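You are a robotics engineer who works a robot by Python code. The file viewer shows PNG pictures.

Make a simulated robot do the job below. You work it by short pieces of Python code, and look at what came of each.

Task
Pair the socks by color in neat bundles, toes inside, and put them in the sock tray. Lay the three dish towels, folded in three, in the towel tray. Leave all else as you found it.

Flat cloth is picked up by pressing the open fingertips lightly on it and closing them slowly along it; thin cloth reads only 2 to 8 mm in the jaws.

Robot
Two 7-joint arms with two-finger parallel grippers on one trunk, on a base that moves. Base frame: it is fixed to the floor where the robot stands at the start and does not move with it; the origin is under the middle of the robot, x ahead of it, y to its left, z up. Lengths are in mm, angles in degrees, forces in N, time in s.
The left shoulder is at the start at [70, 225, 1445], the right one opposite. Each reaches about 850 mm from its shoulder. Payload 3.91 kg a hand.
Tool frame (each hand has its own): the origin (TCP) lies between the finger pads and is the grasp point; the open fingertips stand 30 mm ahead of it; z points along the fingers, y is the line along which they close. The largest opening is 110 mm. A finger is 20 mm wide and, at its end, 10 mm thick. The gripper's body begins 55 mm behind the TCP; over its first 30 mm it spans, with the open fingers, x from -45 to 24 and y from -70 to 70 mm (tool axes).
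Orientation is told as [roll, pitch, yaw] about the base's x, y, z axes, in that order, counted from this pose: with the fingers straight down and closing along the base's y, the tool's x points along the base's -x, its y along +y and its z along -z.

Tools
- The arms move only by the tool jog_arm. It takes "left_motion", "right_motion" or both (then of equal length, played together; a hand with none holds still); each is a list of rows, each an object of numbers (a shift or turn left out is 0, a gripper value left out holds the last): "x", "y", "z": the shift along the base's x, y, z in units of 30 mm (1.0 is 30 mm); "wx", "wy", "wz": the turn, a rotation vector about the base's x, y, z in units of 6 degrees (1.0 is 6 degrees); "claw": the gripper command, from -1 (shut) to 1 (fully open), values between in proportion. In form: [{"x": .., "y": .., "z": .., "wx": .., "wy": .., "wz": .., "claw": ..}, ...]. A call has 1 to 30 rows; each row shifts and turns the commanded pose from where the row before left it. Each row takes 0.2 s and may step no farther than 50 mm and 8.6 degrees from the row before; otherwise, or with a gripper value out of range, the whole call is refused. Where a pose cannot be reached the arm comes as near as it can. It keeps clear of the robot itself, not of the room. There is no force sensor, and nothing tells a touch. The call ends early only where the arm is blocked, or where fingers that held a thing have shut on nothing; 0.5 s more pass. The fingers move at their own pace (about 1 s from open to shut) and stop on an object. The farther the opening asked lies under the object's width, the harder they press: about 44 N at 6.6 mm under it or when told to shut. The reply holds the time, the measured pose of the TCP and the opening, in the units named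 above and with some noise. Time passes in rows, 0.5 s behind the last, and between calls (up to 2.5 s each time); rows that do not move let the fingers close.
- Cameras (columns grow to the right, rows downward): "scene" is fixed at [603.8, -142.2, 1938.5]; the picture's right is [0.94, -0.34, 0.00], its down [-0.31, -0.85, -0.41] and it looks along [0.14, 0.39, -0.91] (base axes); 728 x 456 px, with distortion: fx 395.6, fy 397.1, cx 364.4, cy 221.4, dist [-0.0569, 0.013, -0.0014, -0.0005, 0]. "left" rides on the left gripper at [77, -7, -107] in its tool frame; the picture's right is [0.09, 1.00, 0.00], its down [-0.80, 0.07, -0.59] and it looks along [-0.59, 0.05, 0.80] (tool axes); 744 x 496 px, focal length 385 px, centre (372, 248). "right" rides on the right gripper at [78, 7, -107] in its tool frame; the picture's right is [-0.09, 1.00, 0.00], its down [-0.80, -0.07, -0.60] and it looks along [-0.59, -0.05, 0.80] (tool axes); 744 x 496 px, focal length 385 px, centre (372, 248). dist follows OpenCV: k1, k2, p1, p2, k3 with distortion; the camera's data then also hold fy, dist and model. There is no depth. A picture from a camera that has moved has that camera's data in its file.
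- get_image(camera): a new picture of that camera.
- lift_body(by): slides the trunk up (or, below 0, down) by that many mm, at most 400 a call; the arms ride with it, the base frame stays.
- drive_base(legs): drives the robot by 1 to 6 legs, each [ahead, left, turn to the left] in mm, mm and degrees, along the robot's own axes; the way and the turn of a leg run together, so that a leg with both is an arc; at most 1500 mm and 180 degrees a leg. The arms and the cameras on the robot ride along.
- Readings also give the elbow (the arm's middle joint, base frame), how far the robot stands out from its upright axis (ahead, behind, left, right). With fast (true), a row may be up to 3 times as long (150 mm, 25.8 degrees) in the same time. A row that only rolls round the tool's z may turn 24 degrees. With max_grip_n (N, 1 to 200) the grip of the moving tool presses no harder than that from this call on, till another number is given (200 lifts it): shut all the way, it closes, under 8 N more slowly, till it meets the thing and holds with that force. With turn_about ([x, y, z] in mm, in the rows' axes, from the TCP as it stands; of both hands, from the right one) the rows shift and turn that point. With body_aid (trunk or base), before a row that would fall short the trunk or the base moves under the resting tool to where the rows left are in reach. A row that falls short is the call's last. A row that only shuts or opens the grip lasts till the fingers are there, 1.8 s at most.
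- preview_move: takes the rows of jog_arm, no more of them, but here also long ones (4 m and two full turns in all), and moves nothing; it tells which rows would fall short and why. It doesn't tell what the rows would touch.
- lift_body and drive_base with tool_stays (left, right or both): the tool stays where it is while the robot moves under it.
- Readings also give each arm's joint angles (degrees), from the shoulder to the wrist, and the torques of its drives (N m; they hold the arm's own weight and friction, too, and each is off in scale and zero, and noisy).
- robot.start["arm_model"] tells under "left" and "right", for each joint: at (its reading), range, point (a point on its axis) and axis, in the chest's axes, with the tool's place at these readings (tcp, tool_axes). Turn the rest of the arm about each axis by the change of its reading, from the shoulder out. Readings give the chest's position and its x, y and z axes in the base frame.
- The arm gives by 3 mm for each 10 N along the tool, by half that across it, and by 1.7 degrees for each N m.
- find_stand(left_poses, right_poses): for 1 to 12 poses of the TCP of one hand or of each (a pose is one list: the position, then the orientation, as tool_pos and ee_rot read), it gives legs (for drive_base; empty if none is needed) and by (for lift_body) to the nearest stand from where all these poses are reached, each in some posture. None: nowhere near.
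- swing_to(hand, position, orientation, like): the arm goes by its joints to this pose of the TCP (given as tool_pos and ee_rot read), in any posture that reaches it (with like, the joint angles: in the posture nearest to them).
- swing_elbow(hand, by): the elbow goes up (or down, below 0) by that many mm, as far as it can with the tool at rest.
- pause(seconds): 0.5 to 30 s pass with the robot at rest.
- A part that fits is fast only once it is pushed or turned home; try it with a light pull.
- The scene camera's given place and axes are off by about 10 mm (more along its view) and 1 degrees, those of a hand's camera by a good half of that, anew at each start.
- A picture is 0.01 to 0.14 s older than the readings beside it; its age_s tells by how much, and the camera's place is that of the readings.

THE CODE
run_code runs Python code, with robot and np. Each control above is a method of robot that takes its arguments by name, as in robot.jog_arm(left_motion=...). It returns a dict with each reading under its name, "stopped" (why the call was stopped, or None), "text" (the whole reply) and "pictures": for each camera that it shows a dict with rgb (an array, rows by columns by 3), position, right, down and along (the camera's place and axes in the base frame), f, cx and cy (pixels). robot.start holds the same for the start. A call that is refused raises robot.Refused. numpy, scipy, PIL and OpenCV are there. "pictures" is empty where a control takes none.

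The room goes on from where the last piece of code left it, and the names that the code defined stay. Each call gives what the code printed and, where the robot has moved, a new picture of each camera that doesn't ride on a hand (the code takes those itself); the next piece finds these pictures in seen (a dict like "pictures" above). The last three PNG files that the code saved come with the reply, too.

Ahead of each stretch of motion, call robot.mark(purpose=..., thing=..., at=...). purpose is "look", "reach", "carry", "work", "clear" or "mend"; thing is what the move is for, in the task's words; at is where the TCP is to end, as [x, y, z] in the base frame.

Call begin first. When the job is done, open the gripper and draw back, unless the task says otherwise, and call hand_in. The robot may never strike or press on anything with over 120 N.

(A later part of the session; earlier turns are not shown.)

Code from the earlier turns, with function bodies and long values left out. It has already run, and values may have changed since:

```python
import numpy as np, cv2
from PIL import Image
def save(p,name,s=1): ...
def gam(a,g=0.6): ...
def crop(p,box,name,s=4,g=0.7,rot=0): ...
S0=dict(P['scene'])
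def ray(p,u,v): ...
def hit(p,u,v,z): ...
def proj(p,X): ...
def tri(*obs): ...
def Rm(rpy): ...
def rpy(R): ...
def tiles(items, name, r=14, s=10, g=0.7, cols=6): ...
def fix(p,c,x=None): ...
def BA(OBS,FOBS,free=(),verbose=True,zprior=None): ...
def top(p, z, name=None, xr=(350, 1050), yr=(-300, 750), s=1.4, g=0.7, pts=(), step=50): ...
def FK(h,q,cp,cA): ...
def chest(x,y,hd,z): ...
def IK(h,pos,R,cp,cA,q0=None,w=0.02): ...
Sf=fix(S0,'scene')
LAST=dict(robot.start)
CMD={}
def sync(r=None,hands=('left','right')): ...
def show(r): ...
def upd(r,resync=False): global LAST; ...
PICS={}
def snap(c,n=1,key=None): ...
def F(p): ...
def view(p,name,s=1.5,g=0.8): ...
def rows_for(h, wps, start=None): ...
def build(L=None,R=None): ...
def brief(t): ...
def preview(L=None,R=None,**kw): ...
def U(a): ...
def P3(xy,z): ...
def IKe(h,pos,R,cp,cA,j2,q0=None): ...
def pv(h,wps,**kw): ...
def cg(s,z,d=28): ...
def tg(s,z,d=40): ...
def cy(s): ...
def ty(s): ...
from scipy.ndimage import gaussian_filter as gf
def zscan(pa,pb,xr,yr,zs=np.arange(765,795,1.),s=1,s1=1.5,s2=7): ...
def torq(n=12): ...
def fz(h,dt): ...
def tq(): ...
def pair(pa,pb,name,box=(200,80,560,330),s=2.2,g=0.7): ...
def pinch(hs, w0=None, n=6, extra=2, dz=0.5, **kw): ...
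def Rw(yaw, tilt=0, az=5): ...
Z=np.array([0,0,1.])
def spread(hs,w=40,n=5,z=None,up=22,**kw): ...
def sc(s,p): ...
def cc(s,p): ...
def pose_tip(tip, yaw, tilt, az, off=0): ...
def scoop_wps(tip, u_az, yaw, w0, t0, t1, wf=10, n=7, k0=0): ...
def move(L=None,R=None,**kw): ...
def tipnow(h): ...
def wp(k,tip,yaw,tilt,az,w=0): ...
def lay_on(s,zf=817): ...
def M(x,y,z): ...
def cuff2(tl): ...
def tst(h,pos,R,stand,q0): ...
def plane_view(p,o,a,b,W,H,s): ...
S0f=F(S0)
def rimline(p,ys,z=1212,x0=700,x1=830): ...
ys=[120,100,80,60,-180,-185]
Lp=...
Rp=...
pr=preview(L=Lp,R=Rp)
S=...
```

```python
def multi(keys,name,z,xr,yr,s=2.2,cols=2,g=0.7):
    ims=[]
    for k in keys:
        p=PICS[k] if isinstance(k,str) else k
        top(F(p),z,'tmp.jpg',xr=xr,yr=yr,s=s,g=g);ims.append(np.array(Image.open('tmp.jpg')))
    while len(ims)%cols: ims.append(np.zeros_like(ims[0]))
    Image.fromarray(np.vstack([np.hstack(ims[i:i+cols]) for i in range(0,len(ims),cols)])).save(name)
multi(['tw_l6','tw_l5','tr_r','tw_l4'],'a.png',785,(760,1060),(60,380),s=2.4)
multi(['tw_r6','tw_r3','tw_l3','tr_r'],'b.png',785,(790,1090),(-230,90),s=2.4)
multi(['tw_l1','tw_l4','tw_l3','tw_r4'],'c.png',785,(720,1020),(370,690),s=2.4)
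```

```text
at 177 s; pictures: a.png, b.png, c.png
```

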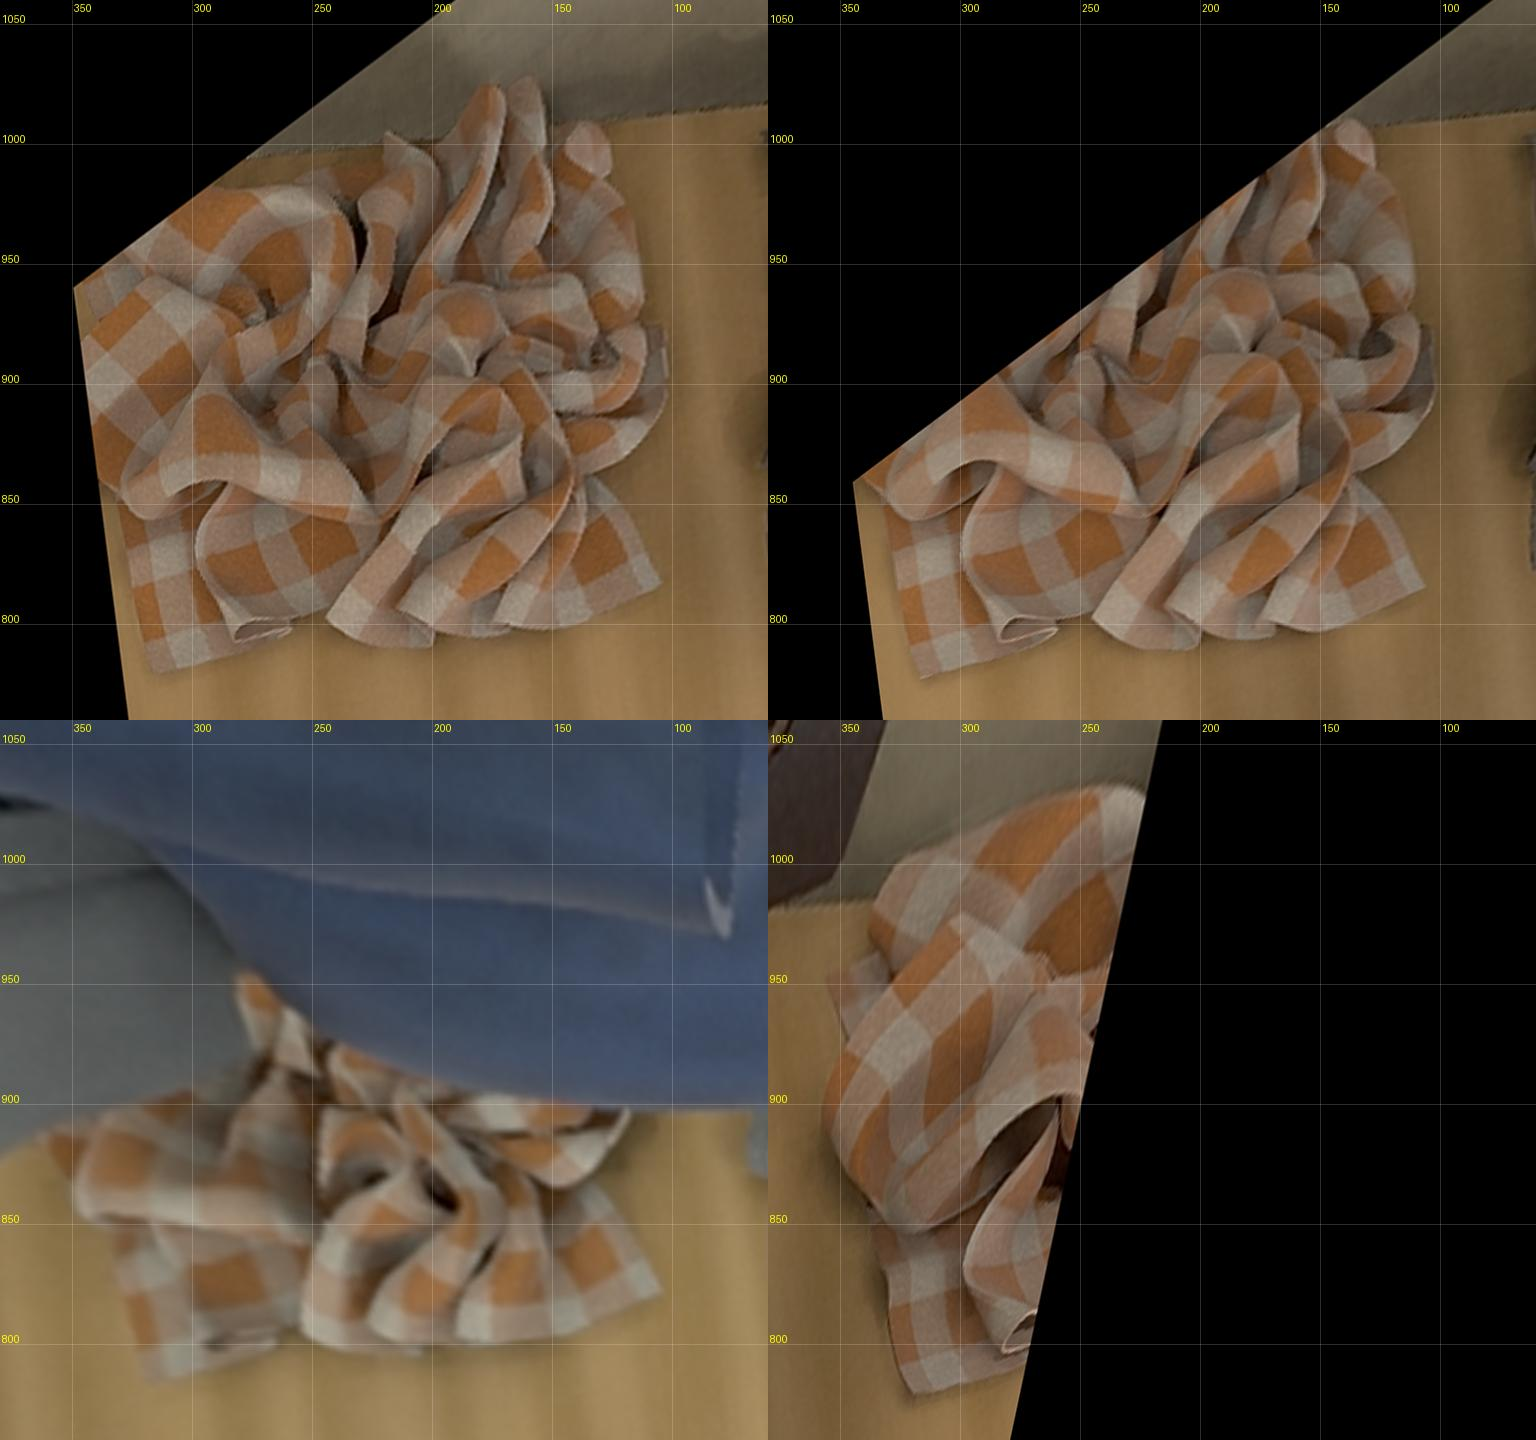

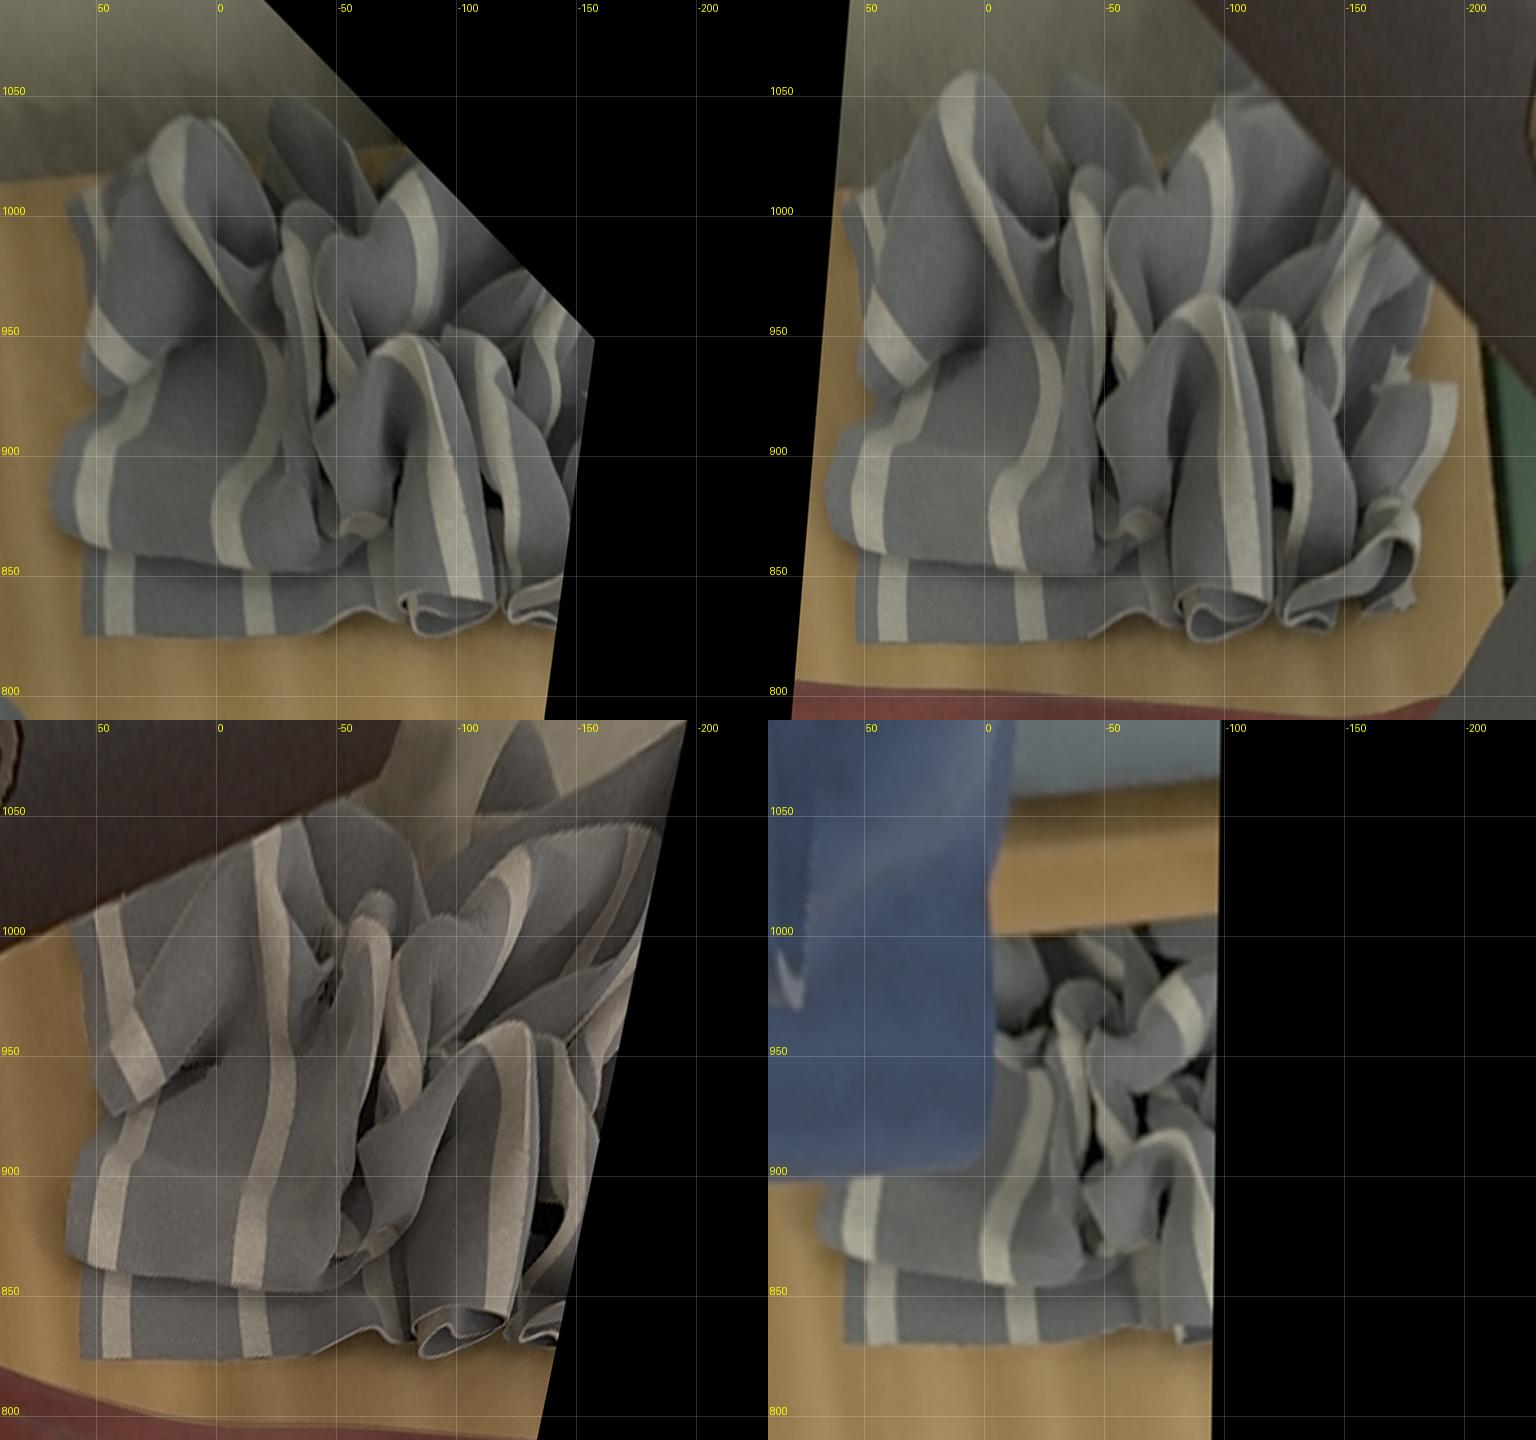

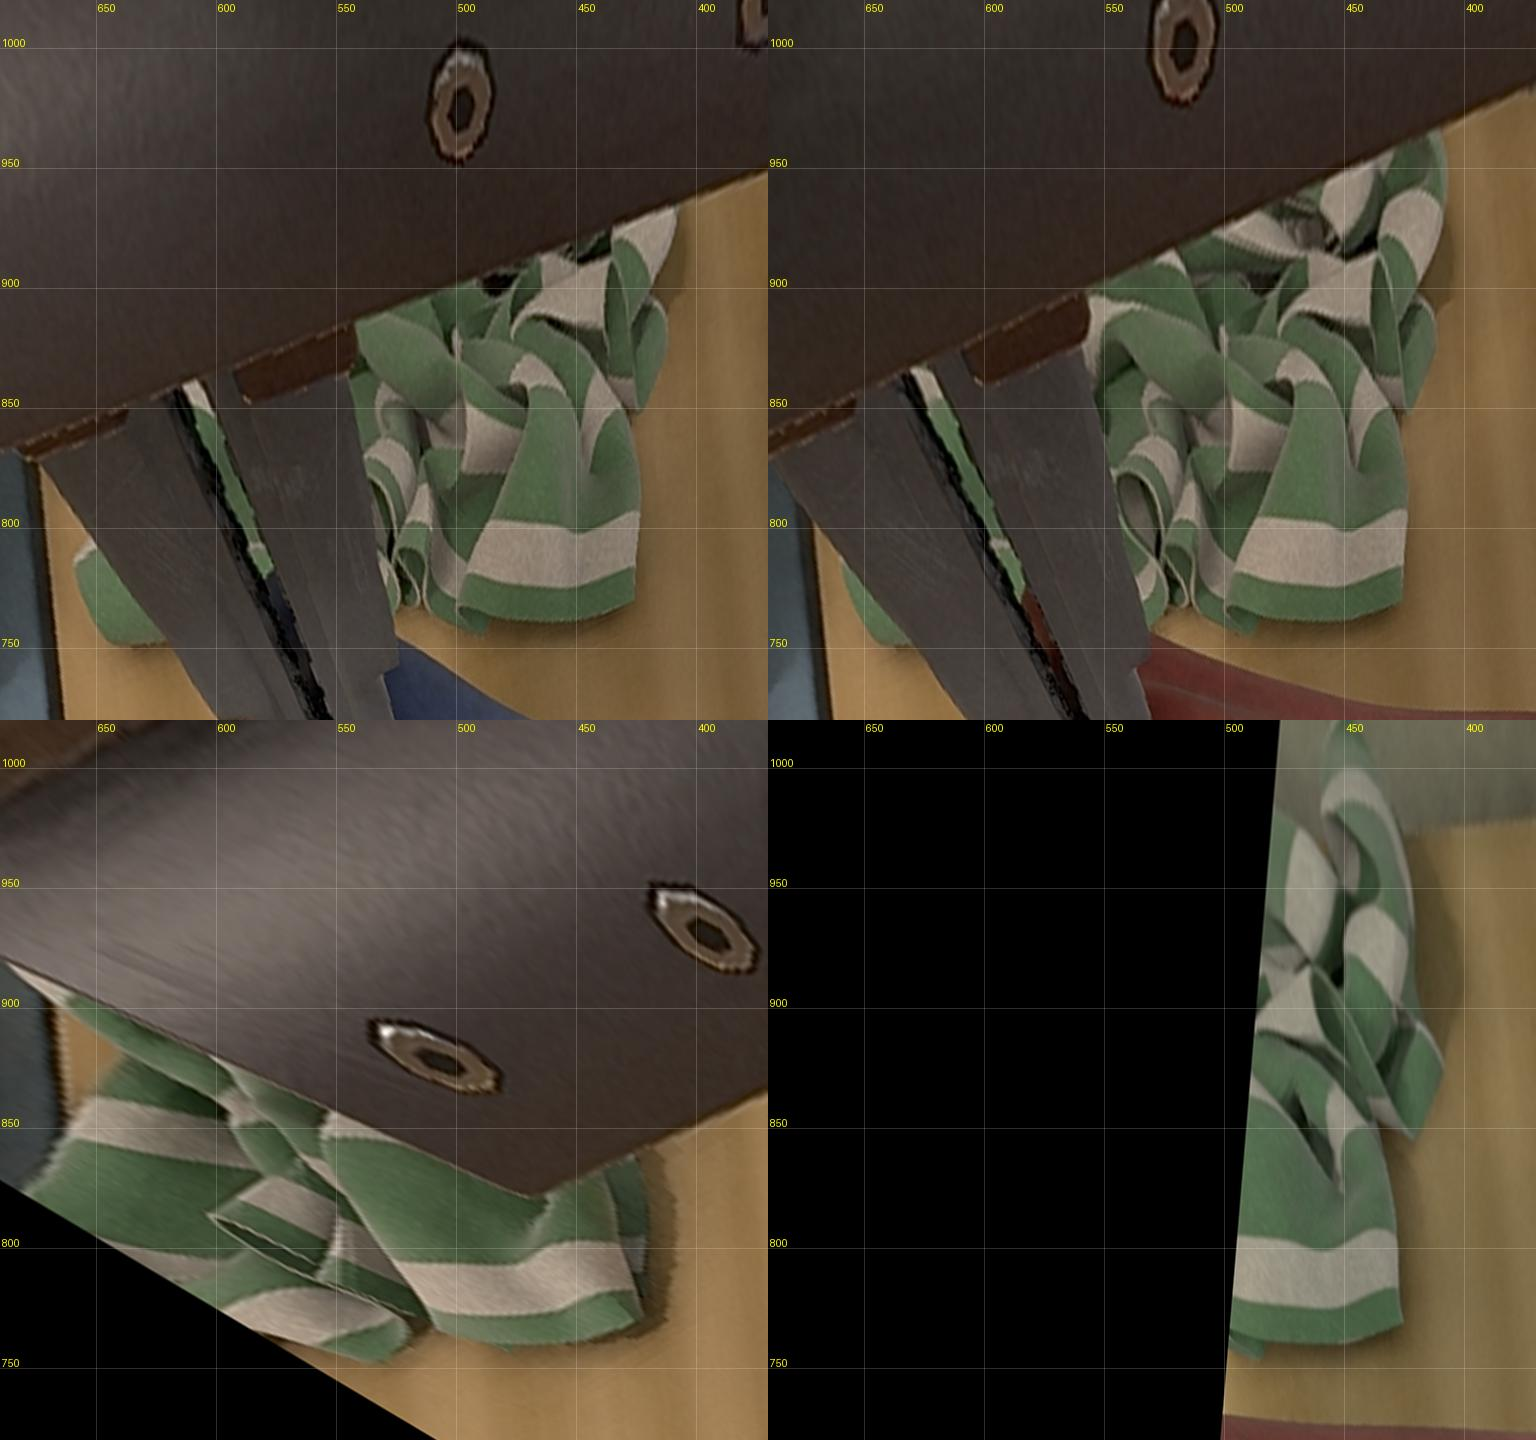

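```python
robot.mark(purpose='clear',thing='sock tray',at=[620,150,1000])
Lp=[wp(3,(705,105,1180),-85,28,5,10),wp(11,(635,165,965),-80,8,5,34)]
Rp=[wp(3,(728,-118,1180),95,30,5,10),wp(11,(665,-60,965),105,12,5,34)]
pr=preview(L=Lp,R=Rp)
if 'every row' in pr['text']:
    move(L=Lp,R=Rp)
    robot.mark(purpose='reach',thing='orange dish towel',at=[805,303,808])
    r=upd(robot.swing_elbow(hand='left',by=-300),True);print(brief(r['text']))
```

```text
left rows 11 max step 38.2 mm 3.3 deg
right rows 11 max step 38.0 mm 3.6 deg
preview: every row is in reach
left rows 11 max step 38.2 mm 3.3 deg
right rows 11 max step 38.0 mm 3.6 deg
t 180.2 stopped None base [212.4, 2.4, 5.1] chest [217.5, 2.0, 1440.5]
  left [630.8, 165.5, 994.8] [8.2, -0.6, -79.6] w 33.6 err [-0.   0.9  0.1] q [89.9, 27.9, -126.9, 102.9, -51.3, -15.9, 77.3] elb [522.0, 382.0, 1428.0]
  right [658.7, -60.5, 994.7] [-11.9, 2.3, 104.4] w 33.6 err [-0.1  0.   0.4] q [-2.7, 6.4, -19.7, 105.0, -21.7, -88.8, -57.1] elb [310.0, -243.0, 1141.0]
t 182.1 stopped None base [212.4, 2.4, 5.1] chest [216.9, 2.1, 1441.5]
  left [630.4, 165.6, 995.6] [8.0, -0.6, -79.6] w 33.6 err [0. 0. 0.] q [43.6, 34.7, -65.6, 97.1, -82.3, -43.5, 54.8] elb [430.0, 403.0, 1261.0]
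  right [658.5, -60.5, 994.9] [-11.9, 2.4, 104.4] w 33.6 err [0. 0. 0.] q [-2.7, 6.5, -19.8, 104.8, -21.7, -88.6, -57.1] elb [310.0, -243.0, 1142.0]
left hand out of reach, approached as far as the arm can: row 1
at 182 s; pictures: scene
```

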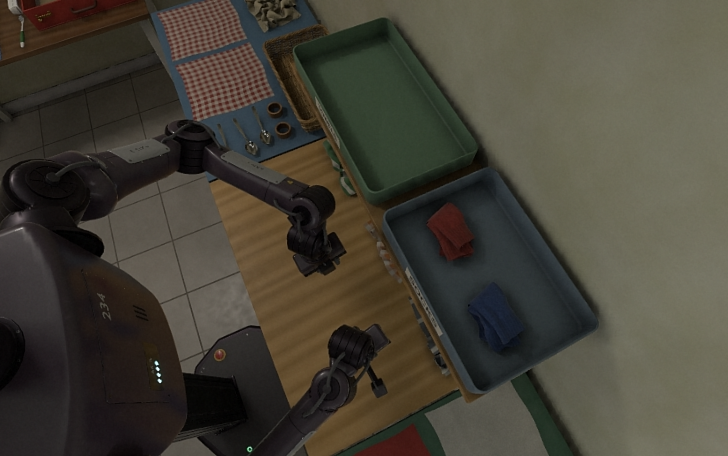

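```python
r=upd(robot.drive_base(legs=[[10,158,0]]),True)
r=upd(robot.lift_body(by=-110),True)
cp,cA=LAST['chest position'],LAST['chest axes']
tgt=np.array([660,305,868]);Rt=Rw(-80,8)
q1,e,er=IK('left',tgt,Rt,cp,cA,[10,0,-10,85,-15,-85,-60]);print(q1.round(),e,er)
q0=np.array(LAST['left_joint angles'])
for a in np.linspace(0,1,7):
    t,R,pts,_=FK('left',q0+(q1-q0)*a,cp,cA);print(t.round(),R[:,2].round(2),pts[4].round(),pts[5].round())
La=snap('left',3,'o_l1');Ra=snap('right',3,'o_r1');view(La,'a.png',1.2);view(Ra,'b.png',1.2)
```

```text
t 184.1 stopped None base [209.7, 159.3, 5.1] chest [212.8, 162.7, 1441.5]
  left [626.9, 325.9, 995.4] [7.9, -0.7, -79.6] w 33.6 err [0. 0. 0.] q [43.8, 34.7, -65.7, 96.9, -82.3, -43.2, 54.7] elb [427.0, 562.0, 1262.0]
  right [654.4, 99.7, 994.8] [-11.8, 2.4, 104.5] w 33.6 err [0. 0. 0.] q [-2.7, 6.5, -19.8, 104.8, -21.7, -88.6, -57.0] elb [306.0, -84.0, 1142.0]
t 186.1 stopped None base [209.7, 159.2, 5.1] chest [212.4, 161.0, 1331.6]
  left [626.8, 325.0, 886.2] [7.9, -0.6, -79.6] w 33.6 err [0. 0. 0.] q [44.0, 34.8, -65.9, 97.0, -82.2, -43.1, 54.7] elb [427.0, 563.0, 1153.0]
  right [653.3, 98.3, 885.2] [-11.9, 2.3, 104.4] w 33.6 err [0. 0. 0.] q [-2.7, 6.4, -19.6, 104.9, -22.7, -88.7, -56.3] elb [305.0, -84.0, 1032.0]
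[  2.   2. -18.  96. -13. -89. -54.] 0.001830062562246862 0.0009150451182215522
[624. 324. 887.] [ 0.14  0.01 -0.99] [ 626.  357. 1135.] [ 598.  321. 1076.]
[660. 263. 899.] [ 0.29 -0.11 -0.95] [ 621.  337. 1129.] [ 604.  283. 1080.]
[690. 229. 917.] [ 0.41 -0.15 -0.9 ] [ 615.  325. 1121.] [ 612.  258. 1087.]
[712. 224. 927.] [ 0.47 -0.12 -0.87] [ 608.  319. 1110.] [ 622.  248. 1093.]
[718. 242. 923.] [ 0.45 -0.06 -0.89] [ 599.  320. 1094.] [ 632.  253. 1092.]
[702. 273. 902.] [ 0.34  0.   -0.94] [ 586.  326. 1074.] [ 638.  272. 1081.]
[660. 305. 868.] [ 0.14  0.01 -0.99] [ 567.  335. 1048.] [ 634.  303. 1056.]
at 186 s; pictures: scene, a.png, b.png
```

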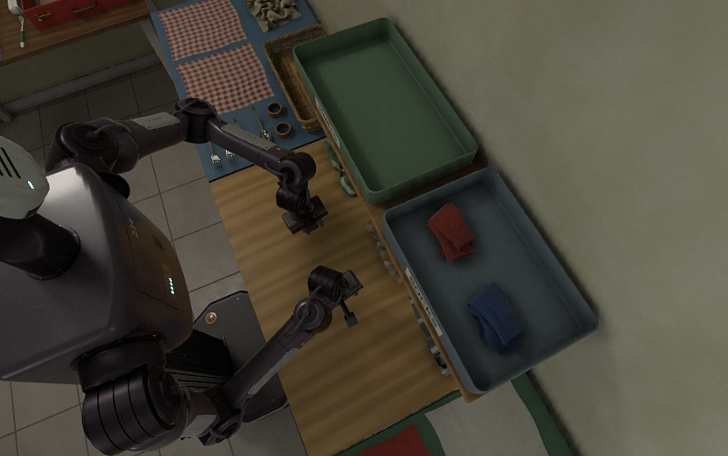

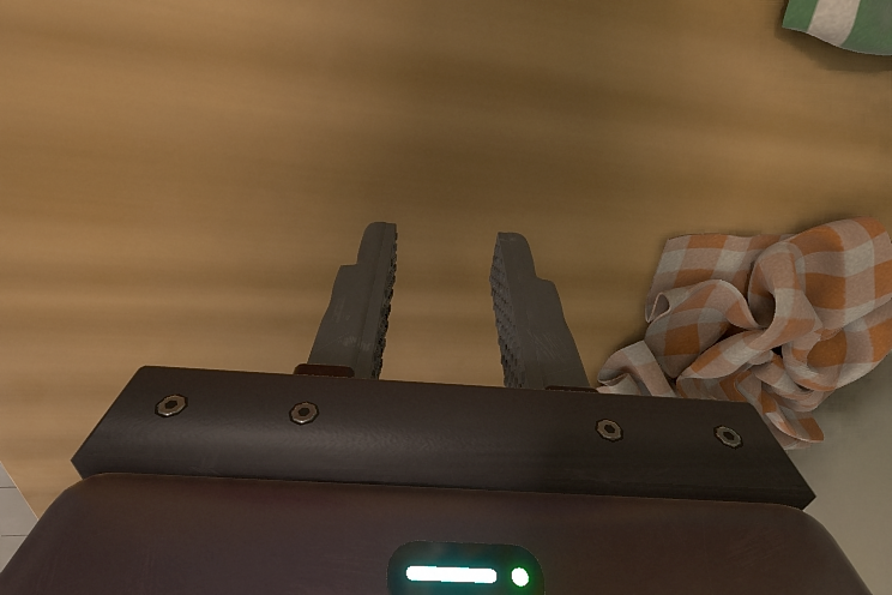

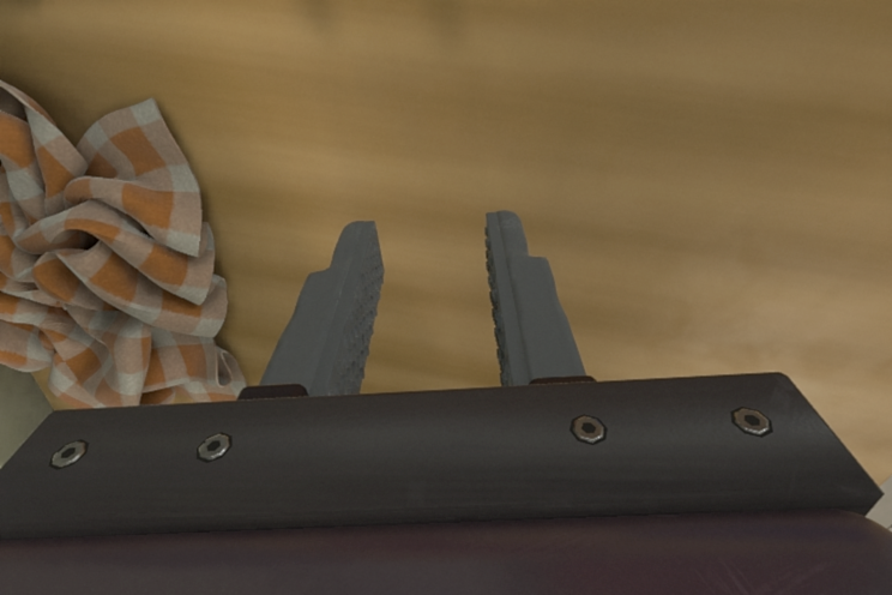

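```python
print('FL',tri((F(La),668/1.2,238/1.2),(F(PICS['tw_l6']),790/1.4,22/1.4)),hit(F(La),668/1.2,238/1.2,780).round(),hit(F(La),778/1.2,235/1.2,780).round(),hit(F(La),645/1.2,315/1.2,780).round())
print('FR',tri((F(Ra),152/1.2,98/1.2),(F(PICS['tw_l6']),730/1.4,295/1.4)),hit(F(Ra),152/1.2,98/1.2,780).round(),hit(F(Ra),98/1.2,118/1.2,780).round(),hit(F(Ra),190/1.2,168/1.2,780).round())
r=upd(robot.swing_to(hand='left',position=list(map(float,tgt)),orientation=list(map(float,rpy(Rt))),like=list(map(float,q1))),True)
multi(['o_l1','o_r1'],'a.png',780,(750,910),(80,350),s=3.3)
```

```text
FL (array([783.9, 315.5, 777.4]), [0.6, 0.6]) [781. 316. 780.] [852. 332. 780.] [799. 260. 780.]
FR (array([818. , 103.9, 783.2]), [0.4, 0.4]) [821. 105. 780.] [856. 123. 780.] [807. 137. 780.]
t 188.7 stopped None base [209.7, 159.3, 5.1] chest [212.1, 160.2, 1331.2]
  left [660.6, 304.7, 867.7] [7.9, -0.6, -80.2] w 33.6 err [0. 0. 0.] q [2.0, 2.0, -17.4, 96.0, -15.2, -89.6, -52.6] elb [287.0, 398.0, 1032.0]
  right [654.4, 98.5, 884.7] [-11.9, 2.3, 104.4] w 33.6 err [0. 0. 0.] q [-2.5, 6.3, -19.6, 104.6, -22.7, -88.6, -56.3] elb [307.0, -83.0, 1032.0]
at 189 s; pictures: scene, a.png
```

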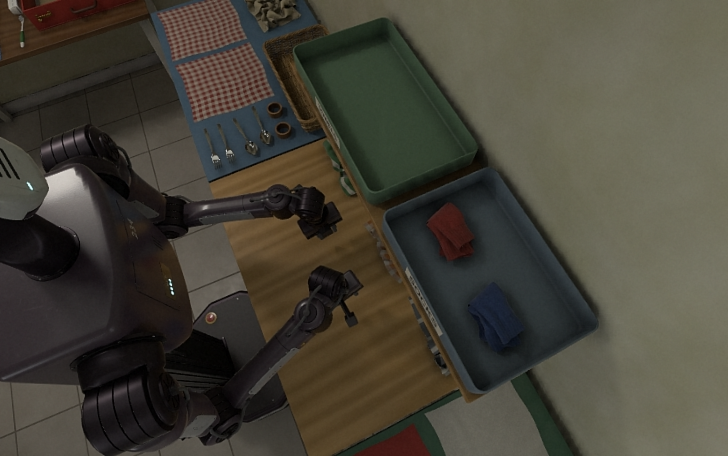

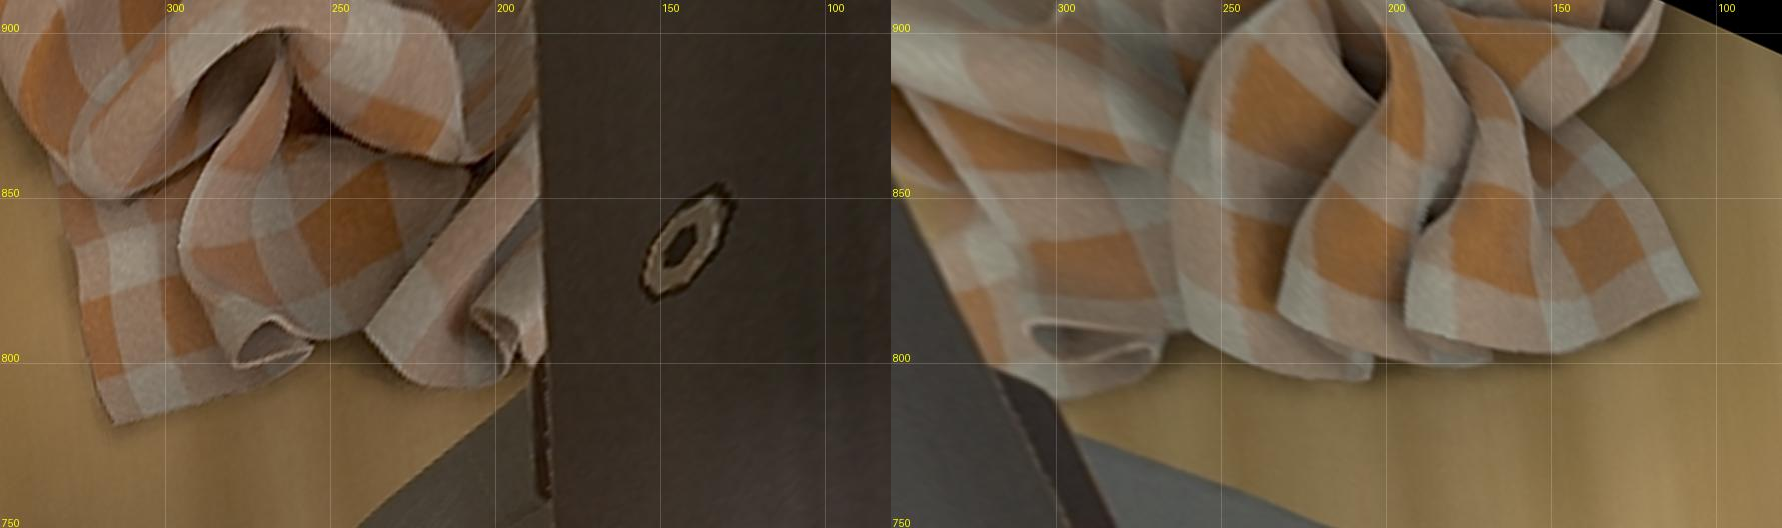

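```python
gl=np.array([808,308.5,807.]);gr=np.array([835,127.7,807.])
robot.mark(purpose='reach',thing='orange dish towel',at=list(gl))
Lp=[(6,gl+[-14,0,38],Rw(-77,2),30),(9,gl+10*Z,Rw(-77),30),(11,gl,None,30)];Rp=[(6,gr+[-16,-2,38],Rw(116,2),30),(9,gr+10*Z,Rw(118),30),(11,gr,None,30)]
pr=preview(L=Lp,R=Rp)
if 'every row' in pr['text']:
    move(L=Lp,R=Rp)
    pair(snap('left',2),snap('right',2),'a.png',box=(160,40,600,330),s=1.9)
```

```text
left rows 11 max step 28.8 mm 1.3 deg
right rows 11 max step 36.5 mm 3.1 deg
preview: every row is in reach
left rows 11 max step 28.8 mm 1.3 deg
right rows 11 max step 36.5 mm 3.1 deg
t 191.4 stopped None base [209.6, 159.2, 5.1] chest [211.7, 160.4, 1331.5]
  left [809.8, 308.3, 811.3] [0.2, -0.2, -77.0] w 27.8 err [ 1.8 -0.2  4.3] q [41.7, -7.1, -12.5, 31.7, -11.2, -73.1, -57.5] elb [473.0, 369.0, 1123.0]
  right [837.9, 128.3, 811.0] [-0.2, 0.3, 118.4] w 27.8 err [2.9 0.6 4. ] q [50.6, -7.9, -15.5, 16.9, -17.0, -66.4, -81.6] elb [535.0, 10.0, 1159.0]
at 191 s; pictures: scene, a.png
```

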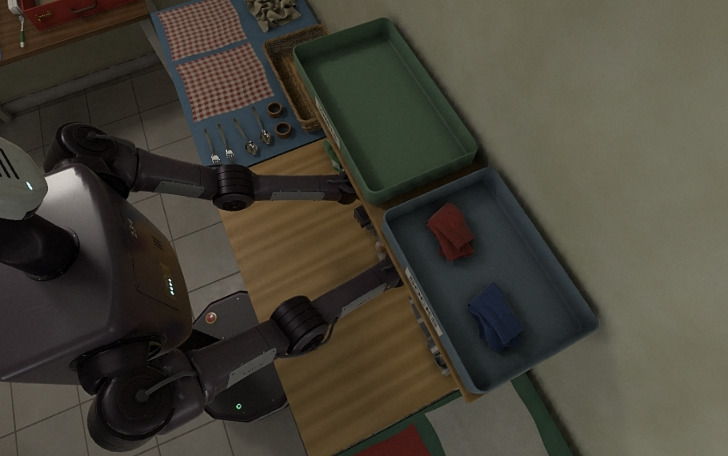

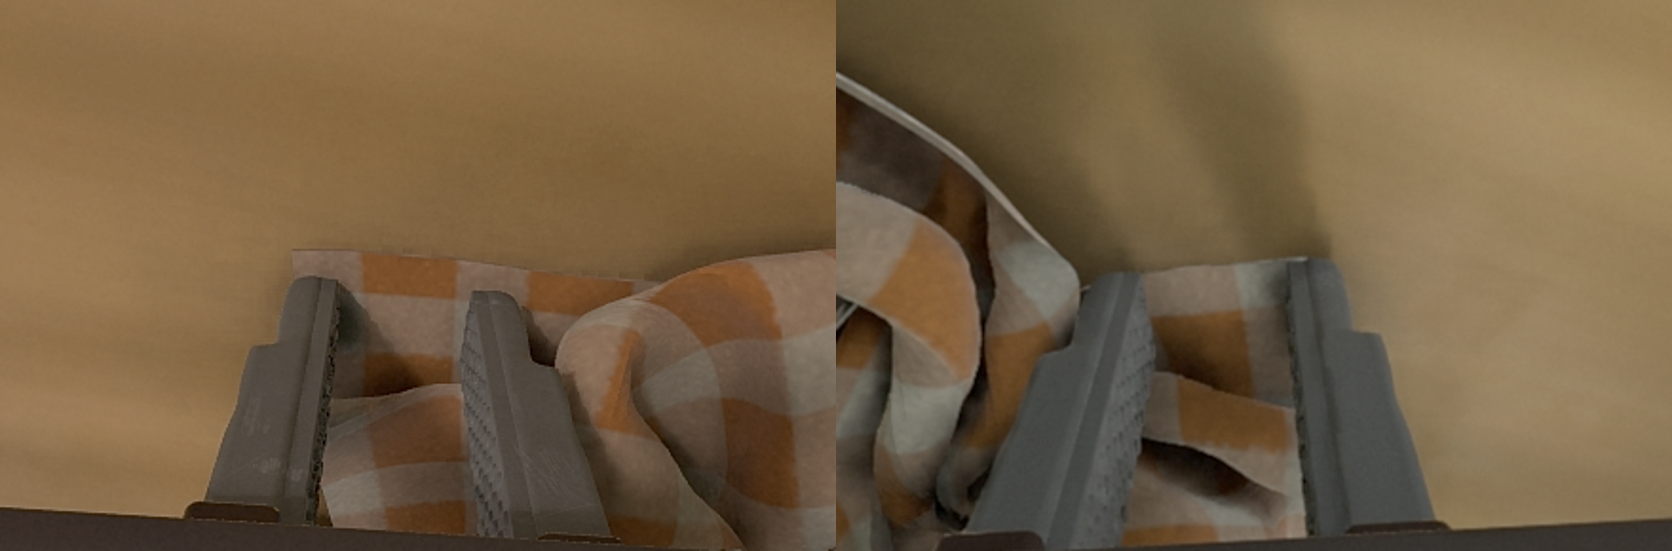

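```python
ZT=780.
pinch({'left':4*U(13),'right':4*U(28)},n=5,dz=1.5)
if LAST['stopped']: sync()
pair(snap('left',2),snap('right',2),'a.png',box=(160,40,600,330),s=1.9)
```

```text
t 193.4 stopped None base [209.7, 159.2, 5.1] chest [212.0, 160.2, 1332.1]
  left [813.5, 308.0, 811.3] [0.1, -0.1, -77.2] w 2.3 err [ 1.6 -1.4  2.8] q [43.5, -7.4, -12.6, 28.7, -10.8, -72.0, -57.9] elb [479.0, 367.0, 1130.0]
  right [841.9, 130.1, 811.0] [-0.2, 0.0, 118.2] w 2.0 err [3.4 0.5 2.5] q [51.9, -10.0, -11.0, 13.7, -6.4, -65.8, -92.6] elb [537.0, 20.0, 1166.0]
at 193 s; pictures: scene, a.png
```

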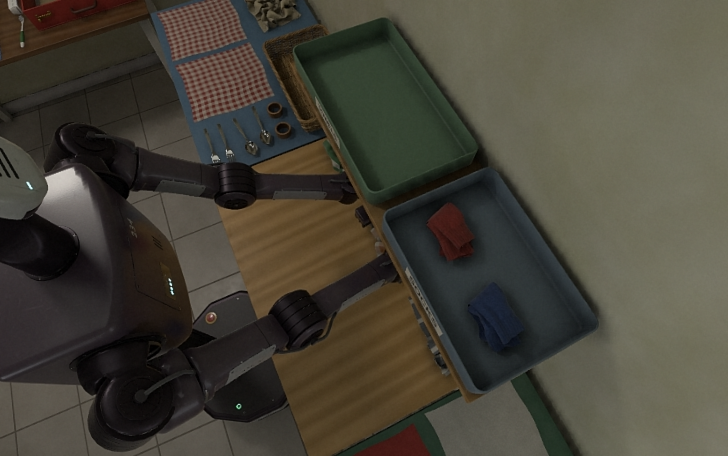

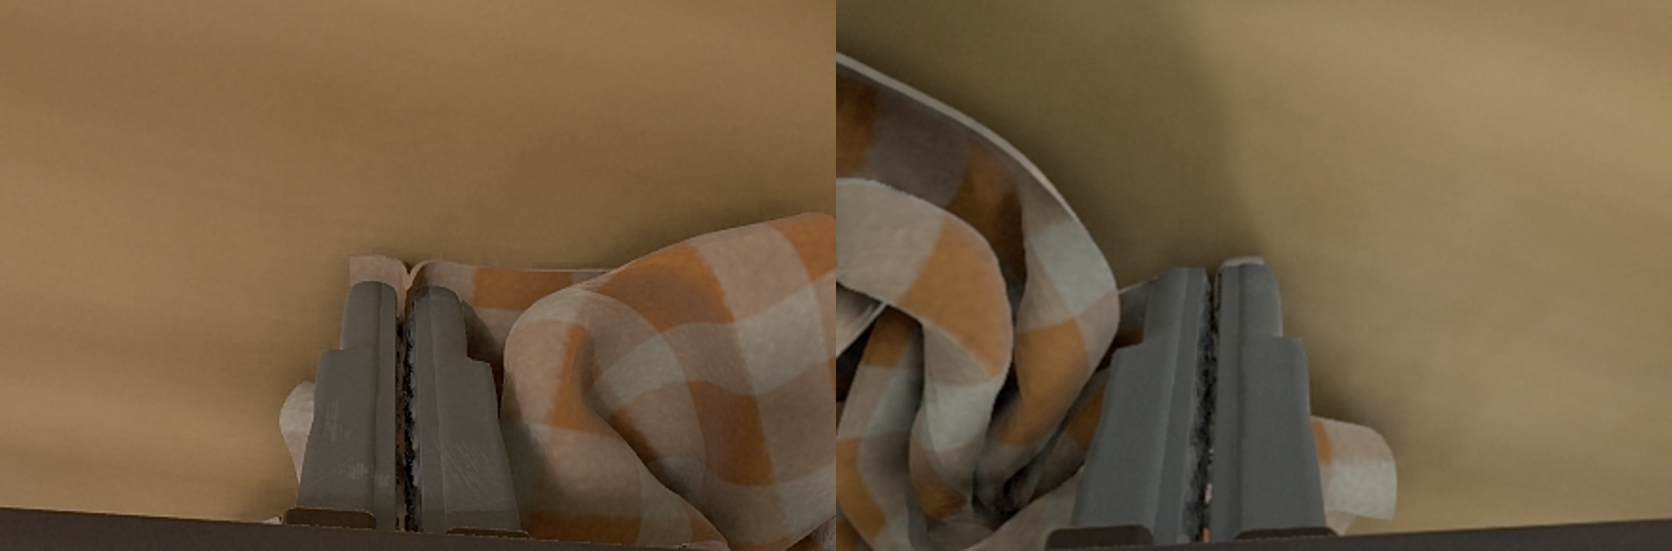

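```python
def TF(u,v,z=0):
    # table frame: u ahead (x-like, equal to x at y=200), v to the left of y=200
    return P3(np.array([u,200.])+v*U(95.3),z)
def toT(p):
    v=(p[1]-200)/np.sin(np.radians(95.3));return np.array([p[0]-v*np.cos(np.radians(95.3)),v])
robot.mark(purpose='work',thing='draw out and spread the orange dish towel',at=list(TF(560,160,960)))
Lp=[(2,CMD['left'][0]+[-18,0,14],None,0),(6,TF(700,115,845),Rw(-80,2),0),(12,TF(570,160,950),Rw(-85,12),0)]
Rp=[(2,CMD['right'][0]+[-22,-2,14],None,0),(6,TF(705,-105,845),Rw(108,2),0),(12,TF(570,-160,950),Rw(95,12),0)]
pr=preview(L=Lp,R=Rp)
if 'every row' in pr['text']:
    move(L=Lp,R=Rp)
    view(snap('left',2),'a.png',1.2);view(snap('right',2),'b.png',1.2);S=snap('scene',3);crop(S,(200,130,450,400),'c.png',4)
```

```text
left rows 12 max step 35.1 mm 2.3 deg
right rows 12 max step 34.8 mm 3.3 deg
preview: every row is in reach
left rows 12 max step 35.1 mm 2.3 deg
right rows 12 max step 34.8 mm 3.3 deg
t 197.0 stopped None base [209.7, 159.3, 5.1] chest [210.6, 160.2, 1331.3]
  left [553.7, 359.6, 950.3] [12.0, 0.0, -84.6] w 2.3 err [-1.5  0.3  0.3] q [-20.8, 0.9, -5.8, 129.1, -21.9, -96.7, -62.7] elb [170.0, 385.0, 1044.0]
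  right [584.4, 40.7, 950.1] [-11.9, 0.0, 95.1] w 2.0 err [-0.4  0.   0.1] q [-19.0, 7.2, -13.6, 128.5, -8.4, -96.8, -66.2] elb [223.0, -98.0, 1043.0]
at 197 s; pictures: scene, a.png, b.png, c.png
```

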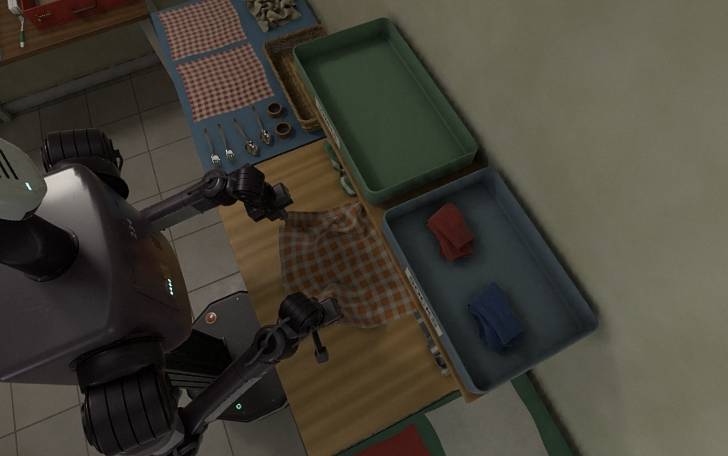

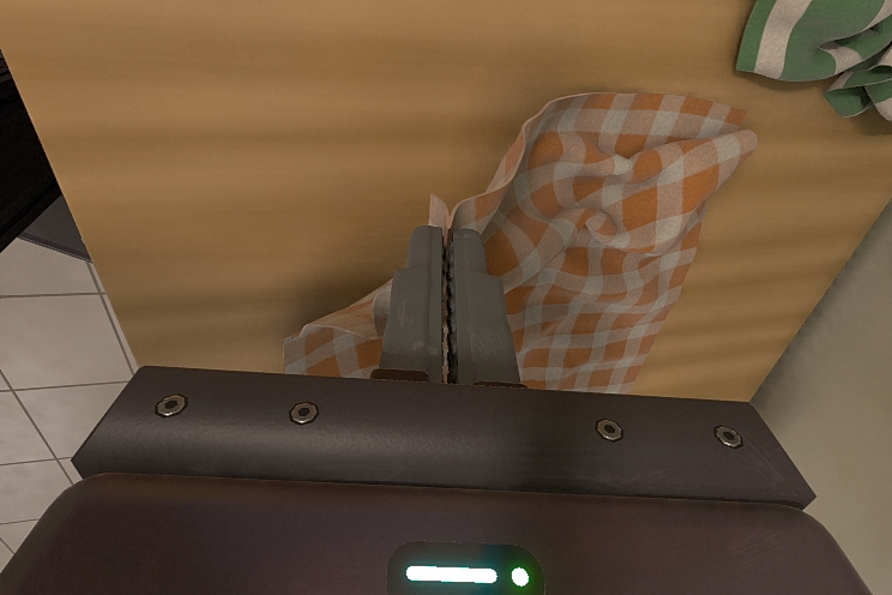

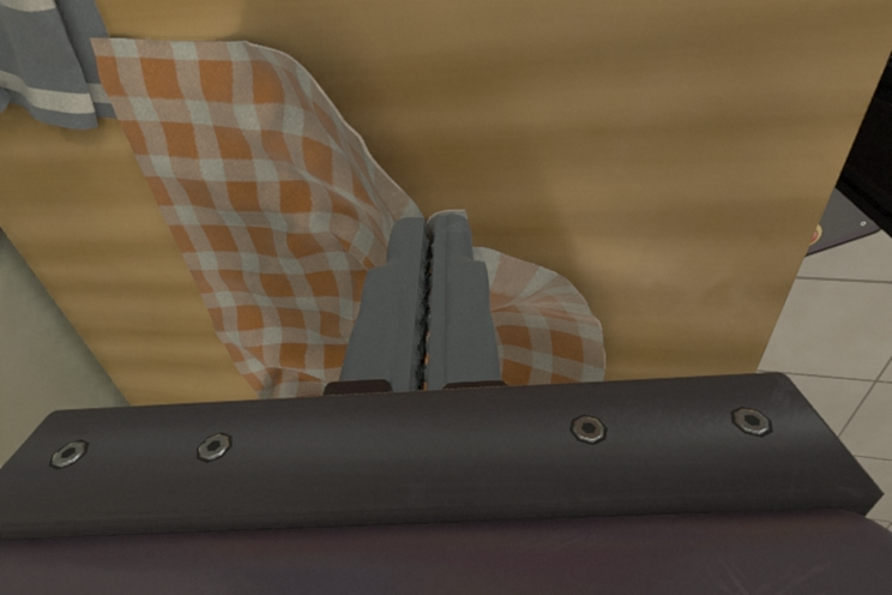

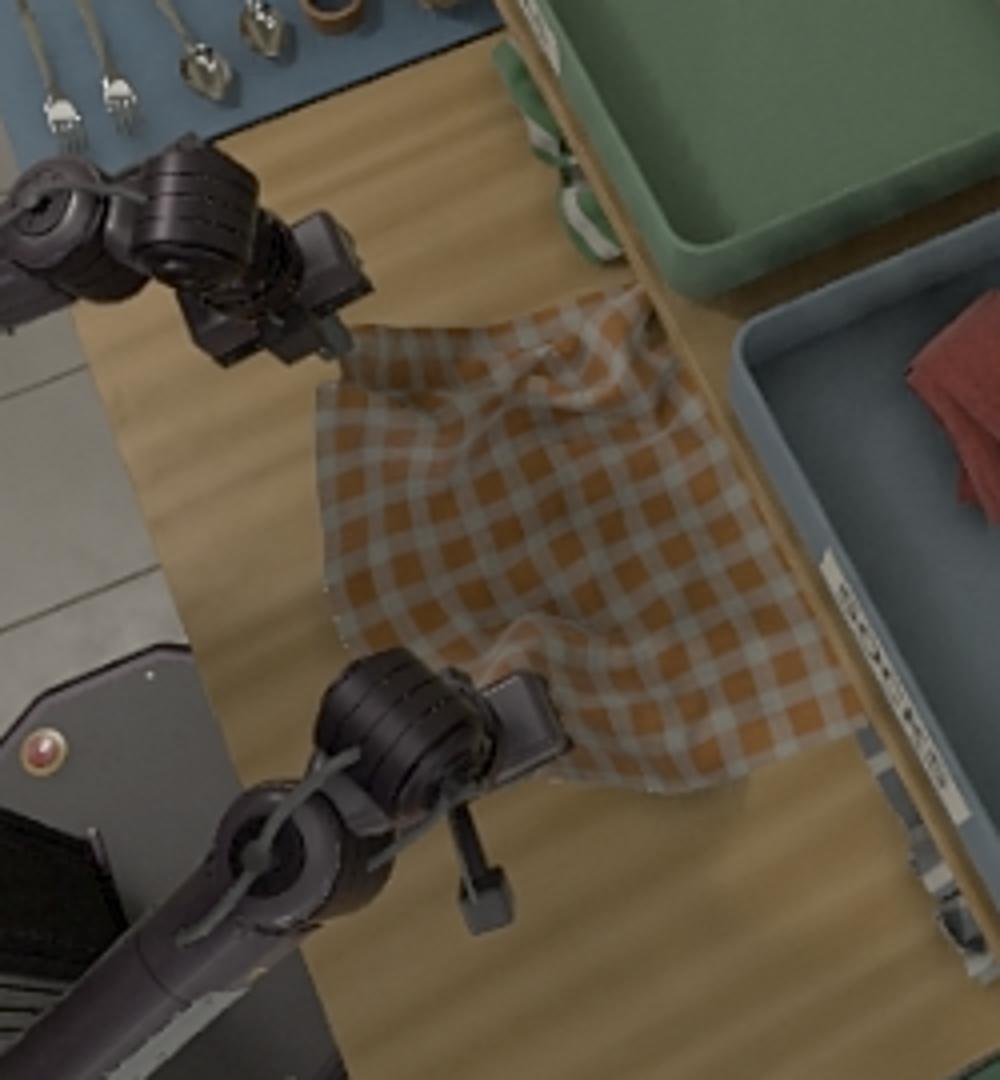

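```python
La=snap('left',3);Ra=snap('right',3)
multi([S,Ra,La],'a.png',783,(480,900),(-30,450),s=2.0,cols=2)
```

```text
at 197 s; pictures: a.png
```

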